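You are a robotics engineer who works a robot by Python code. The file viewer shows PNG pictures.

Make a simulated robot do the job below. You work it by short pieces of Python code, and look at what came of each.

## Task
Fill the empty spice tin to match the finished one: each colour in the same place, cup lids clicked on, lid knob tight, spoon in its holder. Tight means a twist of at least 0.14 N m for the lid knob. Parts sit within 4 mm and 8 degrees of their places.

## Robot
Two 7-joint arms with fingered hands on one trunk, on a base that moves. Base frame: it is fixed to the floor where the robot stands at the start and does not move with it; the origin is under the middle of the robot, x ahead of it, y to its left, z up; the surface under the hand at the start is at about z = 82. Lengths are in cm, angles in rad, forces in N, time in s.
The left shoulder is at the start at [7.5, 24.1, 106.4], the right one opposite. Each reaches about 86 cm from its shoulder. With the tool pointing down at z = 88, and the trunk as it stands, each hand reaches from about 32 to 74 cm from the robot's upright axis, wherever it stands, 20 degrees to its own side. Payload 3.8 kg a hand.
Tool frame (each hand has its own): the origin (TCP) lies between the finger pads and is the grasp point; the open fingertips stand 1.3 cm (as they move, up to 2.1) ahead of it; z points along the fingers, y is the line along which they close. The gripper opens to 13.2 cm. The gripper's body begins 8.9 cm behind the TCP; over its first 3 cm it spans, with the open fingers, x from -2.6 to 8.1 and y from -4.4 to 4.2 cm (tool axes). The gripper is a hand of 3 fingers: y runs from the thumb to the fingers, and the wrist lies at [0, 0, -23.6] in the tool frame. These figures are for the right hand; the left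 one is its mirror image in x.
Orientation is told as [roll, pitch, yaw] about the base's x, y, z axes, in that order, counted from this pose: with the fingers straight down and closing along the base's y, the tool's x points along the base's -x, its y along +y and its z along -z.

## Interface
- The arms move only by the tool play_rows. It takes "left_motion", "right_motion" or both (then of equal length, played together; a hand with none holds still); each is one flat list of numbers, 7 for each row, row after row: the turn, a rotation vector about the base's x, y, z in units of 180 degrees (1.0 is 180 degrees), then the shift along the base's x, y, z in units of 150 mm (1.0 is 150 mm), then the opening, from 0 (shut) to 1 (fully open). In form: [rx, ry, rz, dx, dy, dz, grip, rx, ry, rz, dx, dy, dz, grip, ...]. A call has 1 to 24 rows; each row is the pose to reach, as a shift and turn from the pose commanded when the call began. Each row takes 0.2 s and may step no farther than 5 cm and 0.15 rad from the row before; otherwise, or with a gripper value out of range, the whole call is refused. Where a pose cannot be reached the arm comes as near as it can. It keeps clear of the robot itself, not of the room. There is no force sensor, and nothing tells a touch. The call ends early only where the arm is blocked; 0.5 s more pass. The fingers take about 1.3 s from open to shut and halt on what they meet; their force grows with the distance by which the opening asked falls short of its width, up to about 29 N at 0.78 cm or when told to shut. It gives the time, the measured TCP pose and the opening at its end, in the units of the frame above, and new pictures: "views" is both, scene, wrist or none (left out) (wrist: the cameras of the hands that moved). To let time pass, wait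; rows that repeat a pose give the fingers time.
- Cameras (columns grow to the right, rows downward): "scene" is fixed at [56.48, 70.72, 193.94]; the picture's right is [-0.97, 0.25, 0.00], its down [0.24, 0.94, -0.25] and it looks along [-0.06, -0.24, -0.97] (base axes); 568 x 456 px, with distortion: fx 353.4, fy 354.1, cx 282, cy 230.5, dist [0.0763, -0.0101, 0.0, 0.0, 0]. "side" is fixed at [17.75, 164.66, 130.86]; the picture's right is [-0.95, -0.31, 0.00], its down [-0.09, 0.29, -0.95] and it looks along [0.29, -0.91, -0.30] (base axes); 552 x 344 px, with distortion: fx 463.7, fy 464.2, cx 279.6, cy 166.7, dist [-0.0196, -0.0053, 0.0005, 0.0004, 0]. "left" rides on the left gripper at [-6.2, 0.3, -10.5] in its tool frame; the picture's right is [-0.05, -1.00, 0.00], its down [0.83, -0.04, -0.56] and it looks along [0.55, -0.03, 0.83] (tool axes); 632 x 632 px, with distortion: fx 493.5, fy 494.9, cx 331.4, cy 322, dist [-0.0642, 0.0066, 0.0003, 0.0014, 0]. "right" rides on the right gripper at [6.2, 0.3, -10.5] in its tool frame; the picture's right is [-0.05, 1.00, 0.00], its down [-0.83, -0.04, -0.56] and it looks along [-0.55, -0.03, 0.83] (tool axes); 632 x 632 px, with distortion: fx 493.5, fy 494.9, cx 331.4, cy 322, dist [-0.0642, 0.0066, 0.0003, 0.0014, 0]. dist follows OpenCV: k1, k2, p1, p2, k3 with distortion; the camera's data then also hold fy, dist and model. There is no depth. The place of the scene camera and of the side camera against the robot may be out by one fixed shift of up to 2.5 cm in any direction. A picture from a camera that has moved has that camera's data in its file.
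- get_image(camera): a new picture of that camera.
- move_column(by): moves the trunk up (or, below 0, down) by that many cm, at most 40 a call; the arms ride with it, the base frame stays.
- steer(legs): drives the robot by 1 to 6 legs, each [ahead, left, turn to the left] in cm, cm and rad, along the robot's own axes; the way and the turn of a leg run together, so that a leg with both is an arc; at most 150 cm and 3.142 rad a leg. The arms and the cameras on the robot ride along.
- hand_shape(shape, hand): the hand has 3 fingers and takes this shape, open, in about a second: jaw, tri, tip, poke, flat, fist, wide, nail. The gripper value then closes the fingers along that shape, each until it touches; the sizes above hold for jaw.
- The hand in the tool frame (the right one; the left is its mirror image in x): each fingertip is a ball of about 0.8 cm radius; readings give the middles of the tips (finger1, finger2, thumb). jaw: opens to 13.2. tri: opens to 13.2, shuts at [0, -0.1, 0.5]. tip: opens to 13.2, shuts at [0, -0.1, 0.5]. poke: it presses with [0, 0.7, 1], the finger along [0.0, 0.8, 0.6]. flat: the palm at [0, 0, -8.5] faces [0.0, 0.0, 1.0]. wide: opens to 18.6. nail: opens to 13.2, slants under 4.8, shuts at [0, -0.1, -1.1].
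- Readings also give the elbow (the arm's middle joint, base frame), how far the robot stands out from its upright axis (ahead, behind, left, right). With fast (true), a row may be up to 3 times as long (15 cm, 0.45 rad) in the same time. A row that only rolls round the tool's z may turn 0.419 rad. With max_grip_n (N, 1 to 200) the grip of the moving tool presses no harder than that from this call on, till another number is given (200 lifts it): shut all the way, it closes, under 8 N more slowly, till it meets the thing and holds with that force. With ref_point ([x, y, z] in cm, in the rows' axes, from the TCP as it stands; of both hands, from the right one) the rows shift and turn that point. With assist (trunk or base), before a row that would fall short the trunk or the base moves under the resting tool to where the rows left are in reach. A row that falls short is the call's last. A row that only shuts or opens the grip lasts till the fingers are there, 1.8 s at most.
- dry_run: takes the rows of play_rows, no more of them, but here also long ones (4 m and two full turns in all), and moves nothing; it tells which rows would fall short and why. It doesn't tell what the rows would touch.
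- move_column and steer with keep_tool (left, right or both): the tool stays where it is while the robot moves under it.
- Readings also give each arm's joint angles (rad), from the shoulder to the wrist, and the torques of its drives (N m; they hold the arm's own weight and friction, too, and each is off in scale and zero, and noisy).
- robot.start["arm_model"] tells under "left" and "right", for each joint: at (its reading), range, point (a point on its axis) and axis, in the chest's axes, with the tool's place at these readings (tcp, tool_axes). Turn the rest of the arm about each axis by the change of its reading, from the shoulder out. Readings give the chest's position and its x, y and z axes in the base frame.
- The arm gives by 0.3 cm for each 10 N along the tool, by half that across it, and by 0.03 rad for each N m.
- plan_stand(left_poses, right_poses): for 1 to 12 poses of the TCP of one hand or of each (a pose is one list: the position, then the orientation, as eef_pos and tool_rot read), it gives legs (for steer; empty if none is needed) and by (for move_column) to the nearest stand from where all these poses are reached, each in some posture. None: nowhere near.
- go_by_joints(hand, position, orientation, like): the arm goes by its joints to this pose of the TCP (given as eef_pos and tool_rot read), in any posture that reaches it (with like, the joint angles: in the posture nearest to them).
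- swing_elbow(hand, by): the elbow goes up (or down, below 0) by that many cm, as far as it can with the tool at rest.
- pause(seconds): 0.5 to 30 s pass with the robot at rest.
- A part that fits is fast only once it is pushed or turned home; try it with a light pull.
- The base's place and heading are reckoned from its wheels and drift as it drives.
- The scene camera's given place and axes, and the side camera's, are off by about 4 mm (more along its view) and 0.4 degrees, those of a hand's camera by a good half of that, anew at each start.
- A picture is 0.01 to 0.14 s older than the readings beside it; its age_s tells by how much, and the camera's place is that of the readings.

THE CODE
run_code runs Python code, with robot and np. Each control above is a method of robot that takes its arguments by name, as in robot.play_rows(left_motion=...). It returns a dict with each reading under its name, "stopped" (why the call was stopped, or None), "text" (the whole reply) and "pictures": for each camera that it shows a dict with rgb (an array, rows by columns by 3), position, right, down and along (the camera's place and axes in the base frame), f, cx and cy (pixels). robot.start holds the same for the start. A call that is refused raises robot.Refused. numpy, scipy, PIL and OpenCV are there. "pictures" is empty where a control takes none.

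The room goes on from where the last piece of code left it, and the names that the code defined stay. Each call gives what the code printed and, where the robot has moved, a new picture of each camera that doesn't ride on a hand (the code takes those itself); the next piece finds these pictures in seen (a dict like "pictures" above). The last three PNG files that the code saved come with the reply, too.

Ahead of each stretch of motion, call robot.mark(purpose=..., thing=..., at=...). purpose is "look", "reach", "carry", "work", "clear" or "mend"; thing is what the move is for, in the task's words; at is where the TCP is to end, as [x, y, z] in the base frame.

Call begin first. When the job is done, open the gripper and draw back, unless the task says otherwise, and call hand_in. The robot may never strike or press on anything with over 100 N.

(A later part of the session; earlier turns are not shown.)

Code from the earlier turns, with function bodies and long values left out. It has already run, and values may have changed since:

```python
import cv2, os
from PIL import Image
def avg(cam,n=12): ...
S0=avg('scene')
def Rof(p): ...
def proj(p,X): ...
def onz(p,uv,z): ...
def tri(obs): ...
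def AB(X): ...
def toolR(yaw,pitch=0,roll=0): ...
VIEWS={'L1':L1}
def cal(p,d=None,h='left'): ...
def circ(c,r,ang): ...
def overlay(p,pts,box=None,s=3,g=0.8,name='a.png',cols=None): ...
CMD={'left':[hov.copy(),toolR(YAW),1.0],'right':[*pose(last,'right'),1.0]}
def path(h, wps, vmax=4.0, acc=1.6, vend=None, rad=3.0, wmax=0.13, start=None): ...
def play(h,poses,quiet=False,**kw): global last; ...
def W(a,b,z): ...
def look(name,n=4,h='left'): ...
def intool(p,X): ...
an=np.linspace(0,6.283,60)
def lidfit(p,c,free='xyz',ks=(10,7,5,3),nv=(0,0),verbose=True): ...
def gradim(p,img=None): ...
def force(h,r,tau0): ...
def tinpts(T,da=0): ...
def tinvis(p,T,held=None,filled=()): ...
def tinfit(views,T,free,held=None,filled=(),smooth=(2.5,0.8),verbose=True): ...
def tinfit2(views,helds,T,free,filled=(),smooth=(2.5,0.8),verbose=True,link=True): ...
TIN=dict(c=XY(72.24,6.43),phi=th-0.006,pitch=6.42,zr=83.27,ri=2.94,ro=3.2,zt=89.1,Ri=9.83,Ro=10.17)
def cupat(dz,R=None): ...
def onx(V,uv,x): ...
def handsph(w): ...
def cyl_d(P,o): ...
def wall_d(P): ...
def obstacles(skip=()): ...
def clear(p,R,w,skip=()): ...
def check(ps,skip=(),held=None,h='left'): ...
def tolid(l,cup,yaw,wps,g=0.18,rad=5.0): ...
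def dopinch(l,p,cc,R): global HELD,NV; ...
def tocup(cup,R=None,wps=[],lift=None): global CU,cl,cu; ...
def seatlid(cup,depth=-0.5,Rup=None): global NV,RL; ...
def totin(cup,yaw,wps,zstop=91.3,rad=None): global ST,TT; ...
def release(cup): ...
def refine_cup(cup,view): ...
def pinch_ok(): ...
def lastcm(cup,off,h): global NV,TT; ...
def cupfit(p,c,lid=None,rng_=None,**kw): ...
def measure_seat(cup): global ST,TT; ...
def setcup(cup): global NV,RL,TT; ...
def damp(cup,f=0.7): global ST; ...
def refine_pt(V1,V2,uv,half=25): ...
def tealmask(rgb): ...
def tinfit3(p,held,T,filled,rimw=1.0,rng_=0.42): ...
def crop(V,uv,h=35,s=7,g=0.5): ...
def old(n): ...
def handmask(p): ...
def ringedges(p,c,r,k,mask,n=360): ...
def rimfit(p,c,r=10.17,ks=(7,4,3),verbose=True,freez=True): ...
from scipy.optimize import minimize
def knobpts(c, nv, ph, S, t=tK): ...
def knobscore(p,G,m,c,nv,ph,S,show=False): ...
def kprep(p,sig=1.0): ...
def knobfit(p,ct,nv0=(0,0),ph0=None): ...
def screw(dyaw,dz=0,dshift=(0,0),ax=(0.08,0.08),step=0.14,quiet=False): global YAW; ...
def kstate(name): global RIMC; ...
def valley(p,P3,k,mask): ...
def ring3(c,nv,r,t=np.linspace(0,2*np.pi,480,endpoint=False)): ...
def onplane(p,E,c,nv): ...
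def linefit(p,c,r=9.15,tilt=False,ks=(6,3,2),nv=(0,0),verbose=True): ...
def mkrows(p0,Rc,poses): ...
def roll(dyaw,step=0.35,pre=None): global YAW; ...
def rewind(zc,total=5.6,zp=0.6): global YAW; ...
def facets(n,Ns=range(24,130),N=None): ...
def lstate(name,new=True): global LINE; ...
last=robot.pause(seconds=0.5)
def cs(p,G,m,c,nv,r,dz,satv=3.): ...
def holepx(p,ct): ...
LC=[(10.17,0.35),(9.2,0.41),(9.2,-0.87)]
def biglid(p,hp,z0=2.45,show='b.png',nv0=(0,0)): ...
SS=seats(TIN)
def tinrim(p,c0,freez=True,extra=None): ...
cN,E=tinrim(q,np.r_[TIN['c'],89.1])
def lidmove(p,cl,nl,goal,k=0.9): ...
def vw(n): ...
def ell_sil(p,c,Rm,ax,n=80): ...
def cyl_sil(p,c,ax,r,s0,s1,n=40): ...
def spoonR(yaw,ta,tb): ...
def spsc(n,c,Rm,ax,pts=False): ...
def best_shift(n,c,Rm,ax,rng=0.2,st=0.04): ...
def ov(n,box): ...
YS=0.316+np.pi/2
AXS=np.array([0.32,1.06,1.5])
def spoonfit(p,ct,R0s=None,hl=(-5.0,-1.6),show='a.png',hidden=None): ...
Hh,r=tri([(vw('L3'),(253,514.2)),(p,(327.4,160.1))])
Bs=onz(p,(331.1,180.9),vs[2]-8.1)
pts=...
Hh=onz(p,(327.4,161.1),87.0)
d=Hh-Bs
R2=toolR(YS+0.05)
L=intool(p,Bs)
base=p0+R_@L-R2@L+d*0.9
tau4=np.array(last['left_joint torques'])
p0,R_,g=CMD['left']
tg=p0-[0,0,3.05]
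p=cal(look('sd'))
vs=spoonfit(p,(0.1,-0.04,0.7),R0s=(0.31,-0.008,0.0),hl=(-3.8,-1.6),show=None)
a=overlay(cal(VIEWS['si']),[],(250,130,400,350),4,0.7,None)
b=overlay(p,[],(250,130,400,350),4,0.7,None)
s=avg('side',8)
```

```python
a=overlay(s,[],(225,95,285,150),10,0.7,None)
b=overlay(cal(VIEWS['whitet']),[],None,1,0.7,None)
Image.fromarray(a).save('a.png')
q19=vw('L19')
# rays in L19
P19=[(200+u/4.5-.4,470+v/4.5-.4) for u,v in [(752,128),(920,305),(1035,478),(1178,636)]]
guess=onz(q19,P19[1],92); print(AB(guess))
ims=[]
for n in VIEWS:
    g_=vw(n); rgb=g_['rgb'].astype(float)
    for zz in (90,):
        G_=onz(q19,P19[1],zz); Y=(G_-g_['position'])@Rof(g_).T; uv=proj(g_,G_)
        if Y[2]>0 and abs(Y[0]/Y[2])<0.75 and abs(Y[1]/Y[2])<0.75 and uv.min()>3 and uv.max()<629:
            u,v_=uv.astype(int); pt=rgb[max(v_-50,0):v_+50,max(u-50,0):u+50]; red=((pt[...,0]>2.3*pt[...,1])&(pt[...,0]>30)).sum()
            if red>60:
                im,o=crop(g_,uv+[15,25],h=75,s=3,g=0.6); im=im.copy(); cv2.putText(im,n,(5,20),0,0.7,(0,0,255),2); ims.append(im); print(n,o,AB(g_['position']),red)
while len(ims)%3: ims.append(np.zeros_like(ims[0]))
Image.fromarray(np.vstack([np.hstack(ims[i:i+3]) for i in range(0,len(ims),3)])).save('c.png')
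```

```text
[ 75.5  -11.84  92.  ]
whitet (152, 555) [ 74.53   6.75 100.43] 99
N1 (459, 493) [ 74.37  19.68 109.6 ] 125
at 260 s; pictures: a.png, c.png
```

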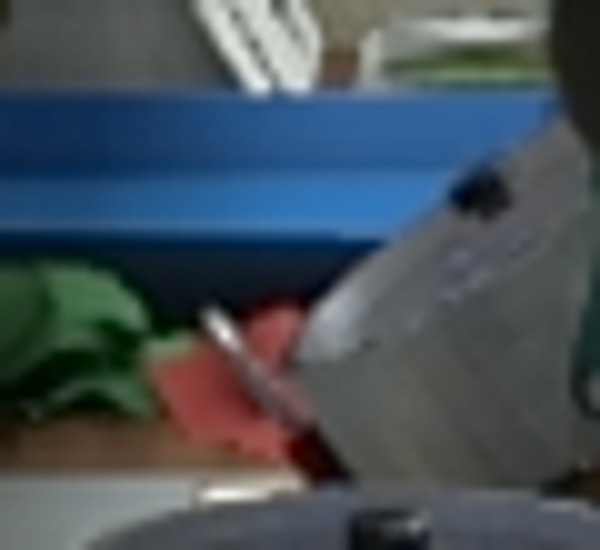

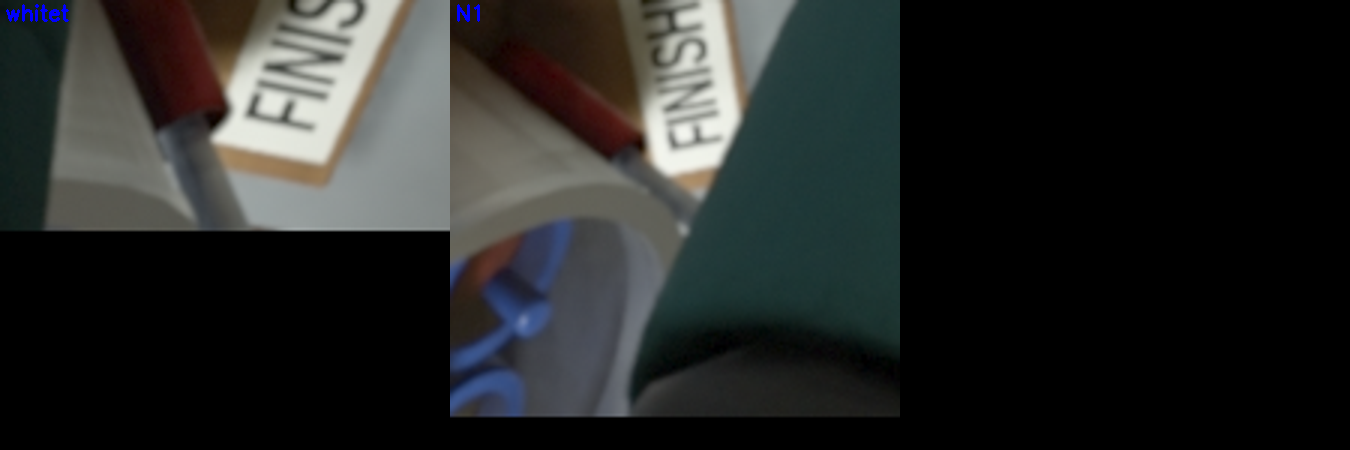

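```python
p0,R_,g=CMD['left']; tg=p0-[0,0,0.35]+W(-0.06,0,0)
robot.mark(purpose='work',thing='spoon',at=[float(v) for v in tg])
play('left',[((p0+tg)/2,R_,0),(tg,R_,0)])
print('F',force('left',last,tau4))
p=cal(look('sd2'))
a=overlay(cal(VIEWS['sd']),[],(250,130,400,350),4,0.7,None); b=overlay(p,[],(250,130,400,350),4,0.7,None); Image.fromarray(np.hstack([a,b])).save('a.png')
```

```text
t 261.0 AB [60.82  6.35 91.87] rot [0.003, 0.003, 1.931] w 0.25 q [ 1.99  1.   -1.22  1.5  -1.46  1.68  1.77] elb [ 62.88  35.94 112.01] tq [12.85  3.32  4.15  1.12  0.06  0.   -0.01] tips [[-1.21, 1.02, 0.44], [1.27, 0.97, 0.51], [0.02, -0.95, 0.36]]  
   err [ 0.04 -0.12  0.57]
F [ 0.15  0.03 -5.7 ]
sd2 tool [60.7   6.4  91.89] [0.0039, 0.0013, 1.9303] err [-0.08 -0.07  0.59] 3
at 261 s; pictures: scene, side, a.png
```

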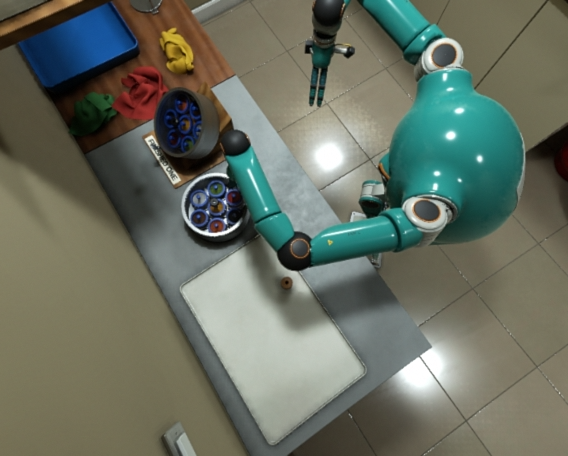

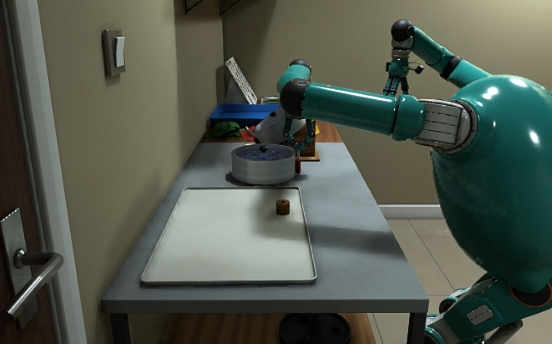

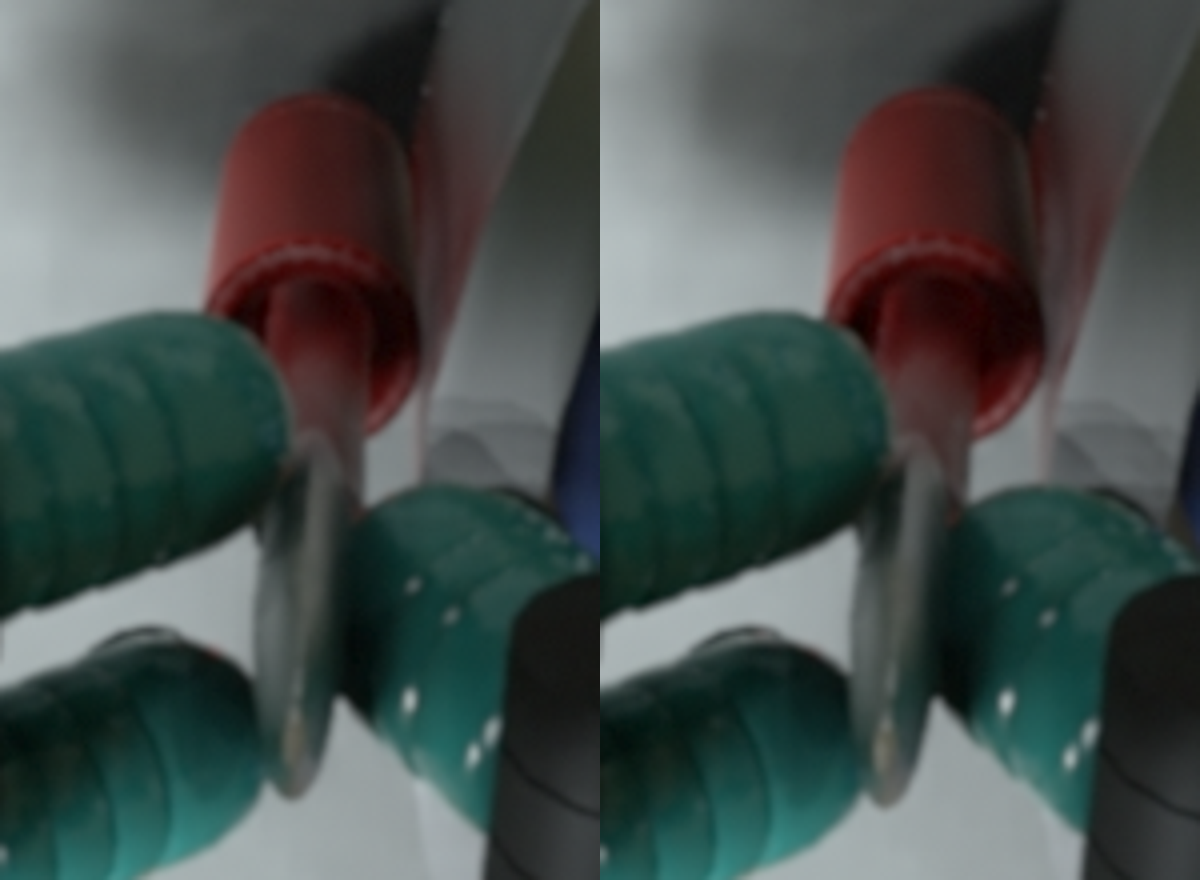

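```python
p0,R_,g=CMD['left']; p1=p0+[0,0,0.5]+W(0.05,0,0)
fin=W(64,19,103)
robot.mark(purpose='clear',thing='spoon',at=[float(v) for v in fin])
ps=[(p1,R_,0.0),(p1,R_,0.22)]
ps+=path('left',[(p1+[0,0,3.5],R_,0.26),(p1+[0,0,7.5],R_,0.5),(fin,toolR(1.9),1.0)],vmax=3.6,acc=1.3,rad=[1,3.5],start=ps[-1])
check(ps)
play('left',ps)
p=cal(look('F1'))
overlay(p,[],None,2,0.7,'b.png')
s=avg('side',8); Image.fromarray(overlay(s,[],(222,100,322,195),12,0.7,None)).save('c.png')
sc_=avg('scene',8); Image.fromarray(overlay(sc_,[],(130,75,280,255),7,0.8,None)).save('a.png')
```

```text
rows 11 clearance (0.77, 'tin', 0) every row is in reach
t 264.5 AB [ 63.87  19.03 103.28] rot [0.002, 0.0, 1.9] w 12.22 q [ 2.08  1.36 -1.11  1.68 -1.27  1.88  1.65] elb [ 63.31  47.25 117.17] tq [12.3   2.28  5.27 -0.81  0.06  0.14  0.03] tips [[-1.18, 7.27, 0.52], [1.21, 7.26, 0.5], [0.07, -7.39, 0.46]]  
   err [-0.13  0.03  0.28]
F1 tool [ 63.89  19.01 103.14] [0.0029, 0.0023, 1.9009] err [-0.11  0.01  0.14] 1
at 265 s; pictures: scene, side, b.png, c.png, a.png
```

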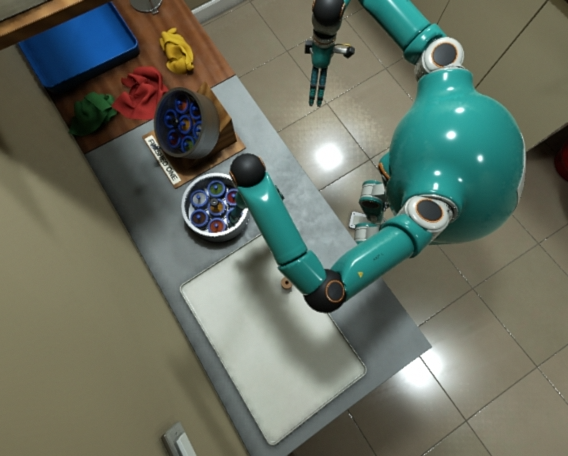

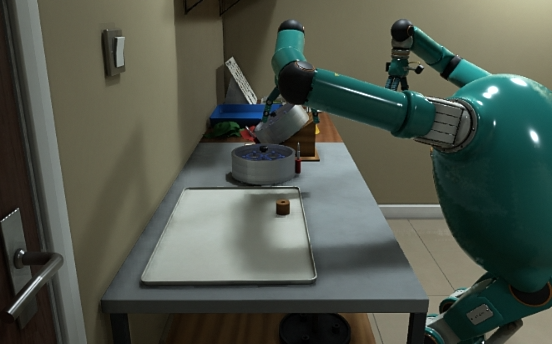

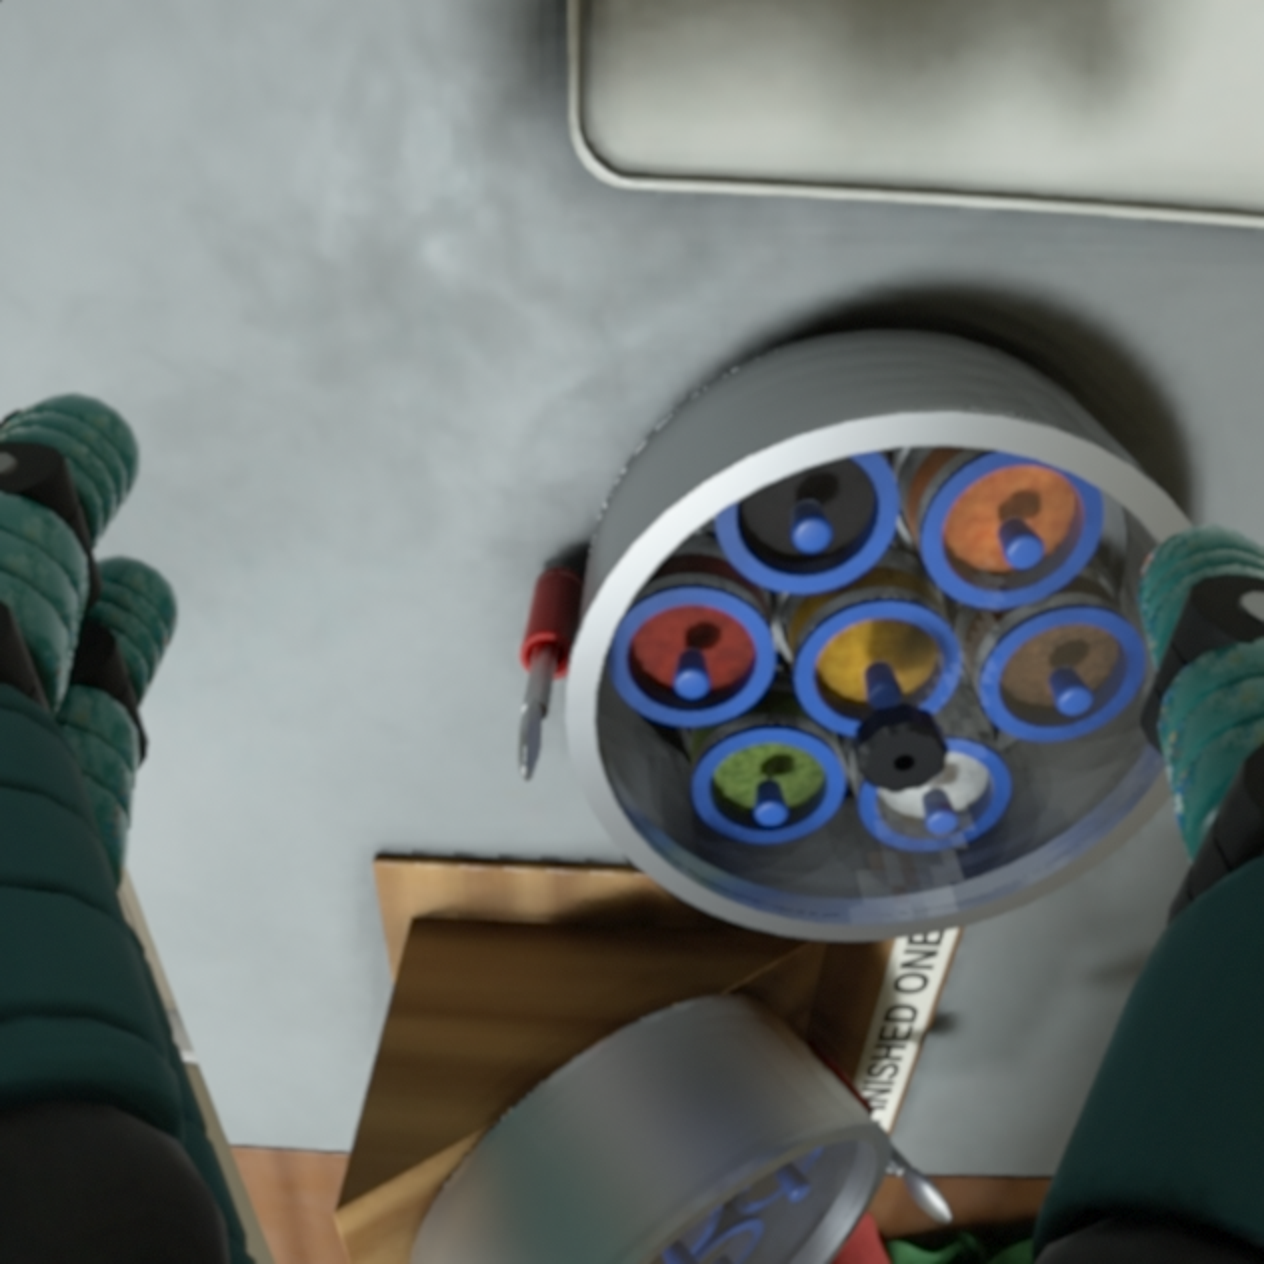

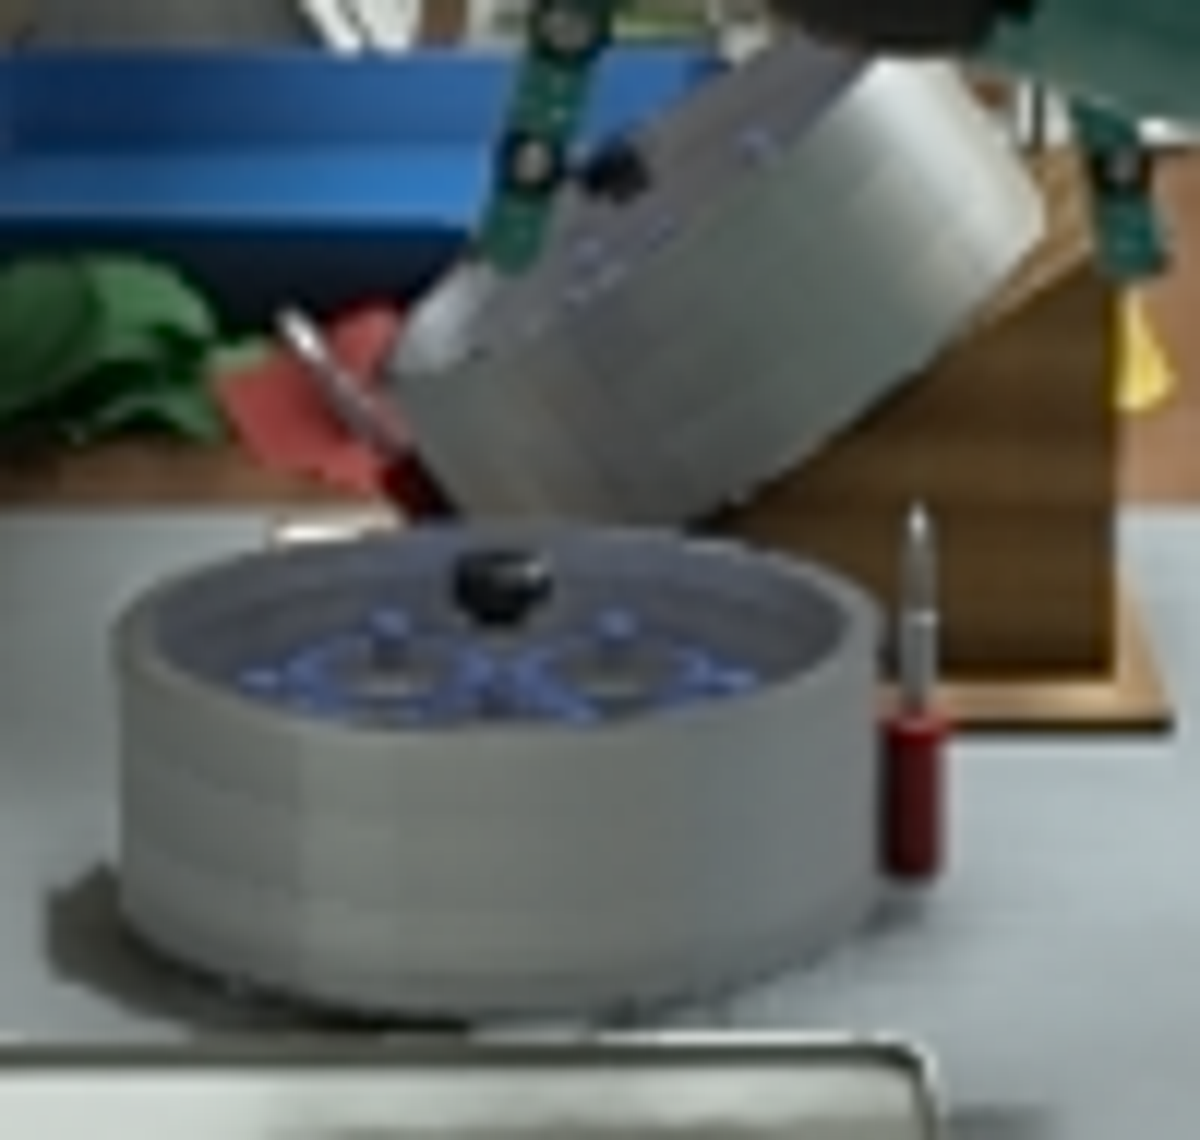

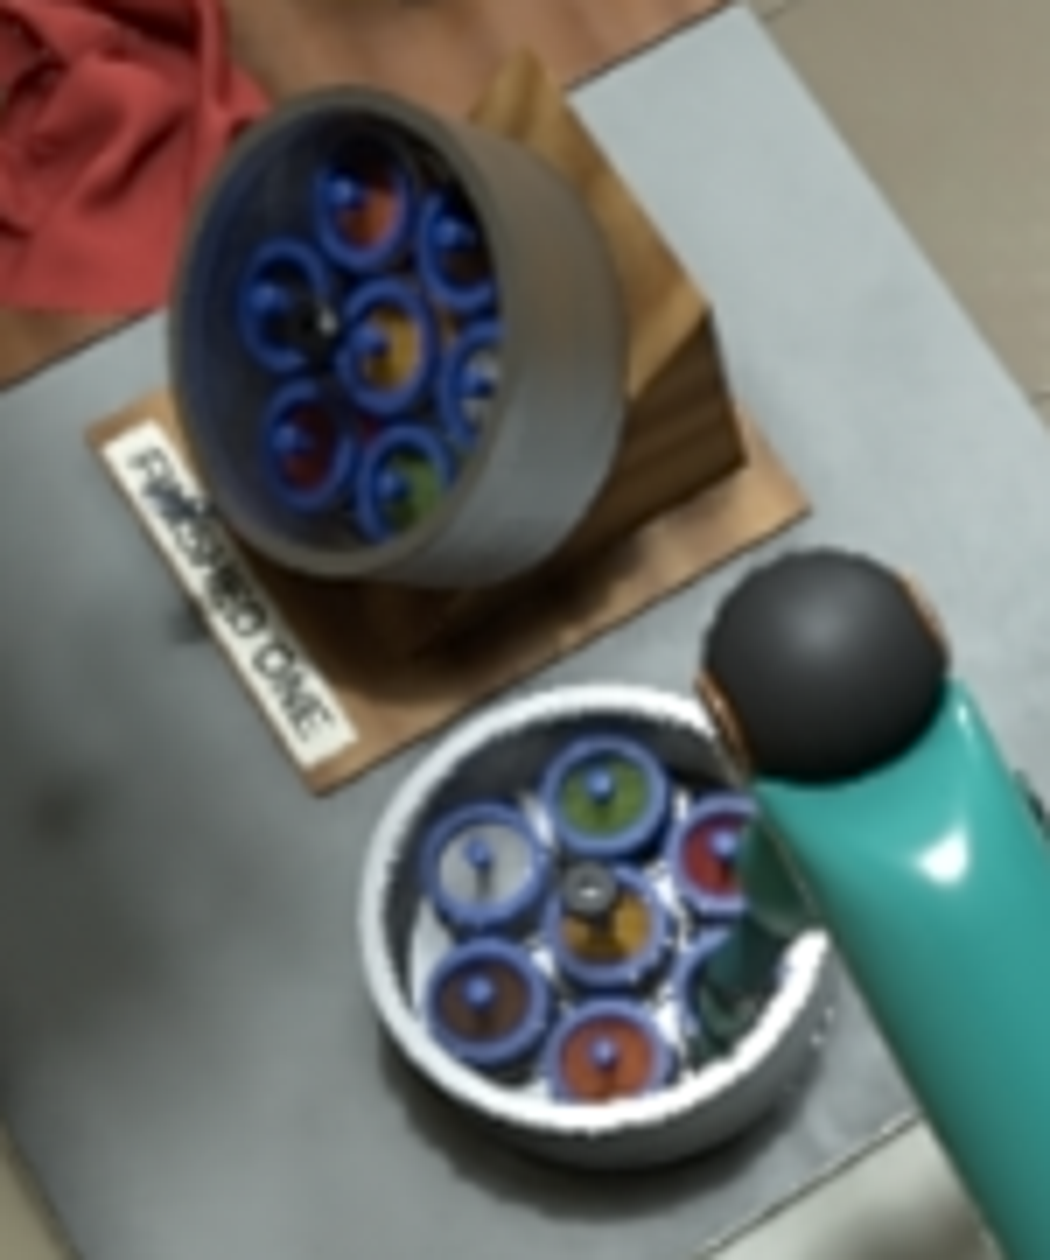

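```python
it=intool(p,W(60.9,6.48,91.05))
vs=spoonfit(p,it,R0s=(0.32,0,0),hl=(-3.8,-1.6),show=None)
Hf=onz(p,(272.5,327.0),87.0); print('holder mouth',AB(Hf))
Rm=spoonR(*vs[3:6]); X1,_=ell_sil(p,vs[:3],Rm,AXS); X2,_=cyl_sil(p,vs[:3],Rm[:,2],0.39,-4,-1.5)
overlay(p,[proj(p,X1),proj(p,X2),proj(p,circ(Hf,0.9,an))],(235,275,315,400),9,0.7,'a.png')
G=gradim(p,255*(p['rgb']/255.)**0.7); m=cv2.dilate(tealmask(p['rgb']).astype(np.uint8),np.ones((7,7),np.uint8))>0
f=lambda v:-sum(cs(p,G,m,v[:3],v[3:5],r,dz)[0] for r,dz in LC[:2])
x0=min([np.r_[cN[:2]+[a_,b_],89.25+z_,0,0] for a_ in np.arange(-.3,.31,.1) for b_ in np.arange(-.3,.31,.1) for z_ in (-.2,0,.2)],key=f)
s_=minimize(f,x0,method='Nelder-Mead',options=dict(initial_simplex=x0+np.vstack([np.zeros(5),np.diag([.04,.04,.04,.005,.005])]))); print('lid',AB(s_.x[:3]),s_.x[3:].round(4).tolist())
for i,c_ in enumerate(SS):
    c,nv,E=lidfit(p,np.r_[c_,86.5],free='xyz',verbose=False); print(i,AB(c-np.r_[c_+s_.x[:2]-TIN['c'],86.45]),len(E))
d=np.abs(sc_['rgb'].astype(float)-S0['rgb']).max(2)
Image.fromarray(np.hstack([S0['rgb'].astype(np.uint8),sc_['rgb'].astype(np.uint8),np.repeat(np.clip(d*3,0,255).astype(np.uint8)[...,None],3,2)])).save('b.png')
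```

```text
spoon [60.84  6.34 90.99] tool [12.63, 3.08, 12.19] yaw,ta,tb [0.246, 0.025, 0.109] 378
spoon [60.84  6.36 91.01] tool [12.61, 3.08, 12.17] yaw,ta,tb [0.26, 0.024, 0.12] 378
spoon [60.84  6.41 91.1 ] tool [12.56, 3.07, 12.08] yaw,ta,tb [0.239, 0.023, 0.101] 376
holder mouth [60.88  6.66 87.  ]
lid [71.9   6.53 89.31] [-0.0016, 0.0013]
0 [ 0.17 -0.33 -0.03] 163
1 [ 0.19 -0.19 -0.1 ] 239
2 [ 0.16 -0.28 -0.03] 245
3 [ 0.12 -0.14  0.01] 152
4 [ 0.23 -0.28 -0.08] 196
5 [ 0.31 -0.29 -0.08] 198
6 [ 0.07 -0.17  0.09] 191
at 265 s; pictures: a.png, b.png
```

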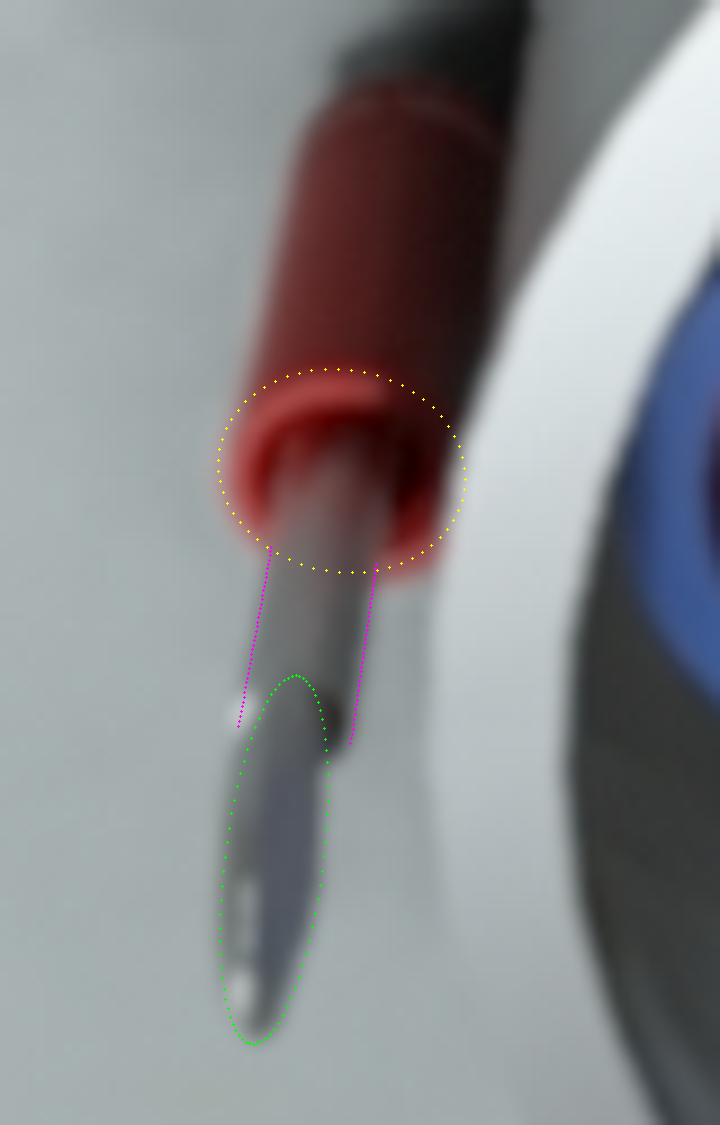

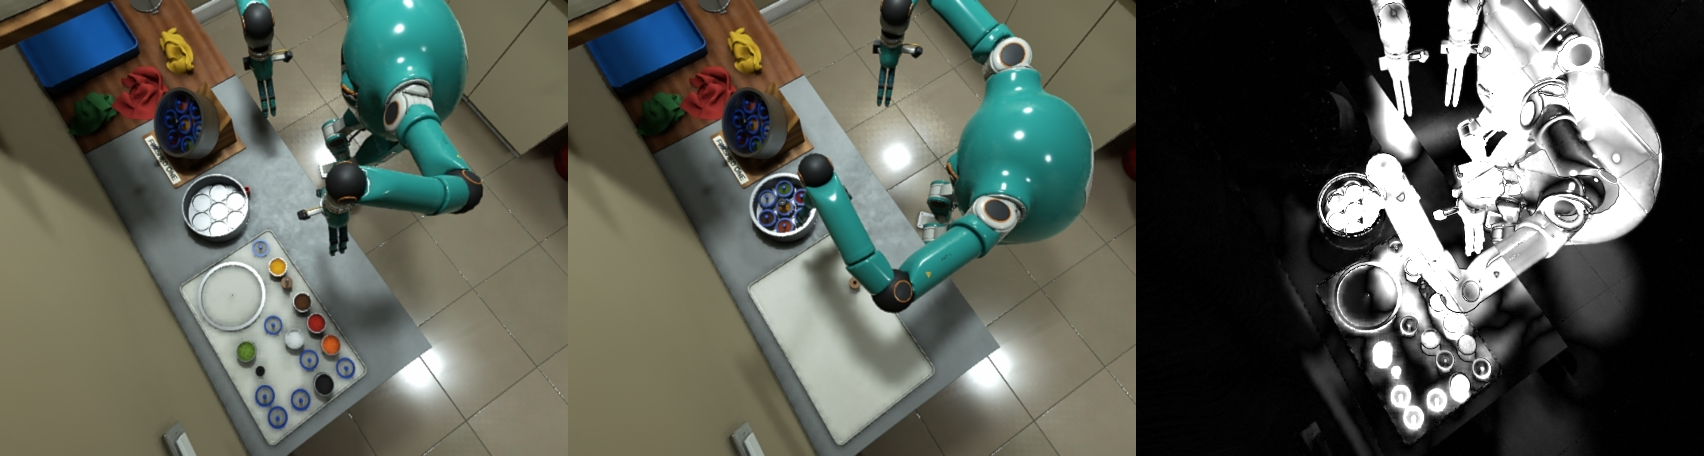

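Request:
hand_in()

```text
Handed in.
```

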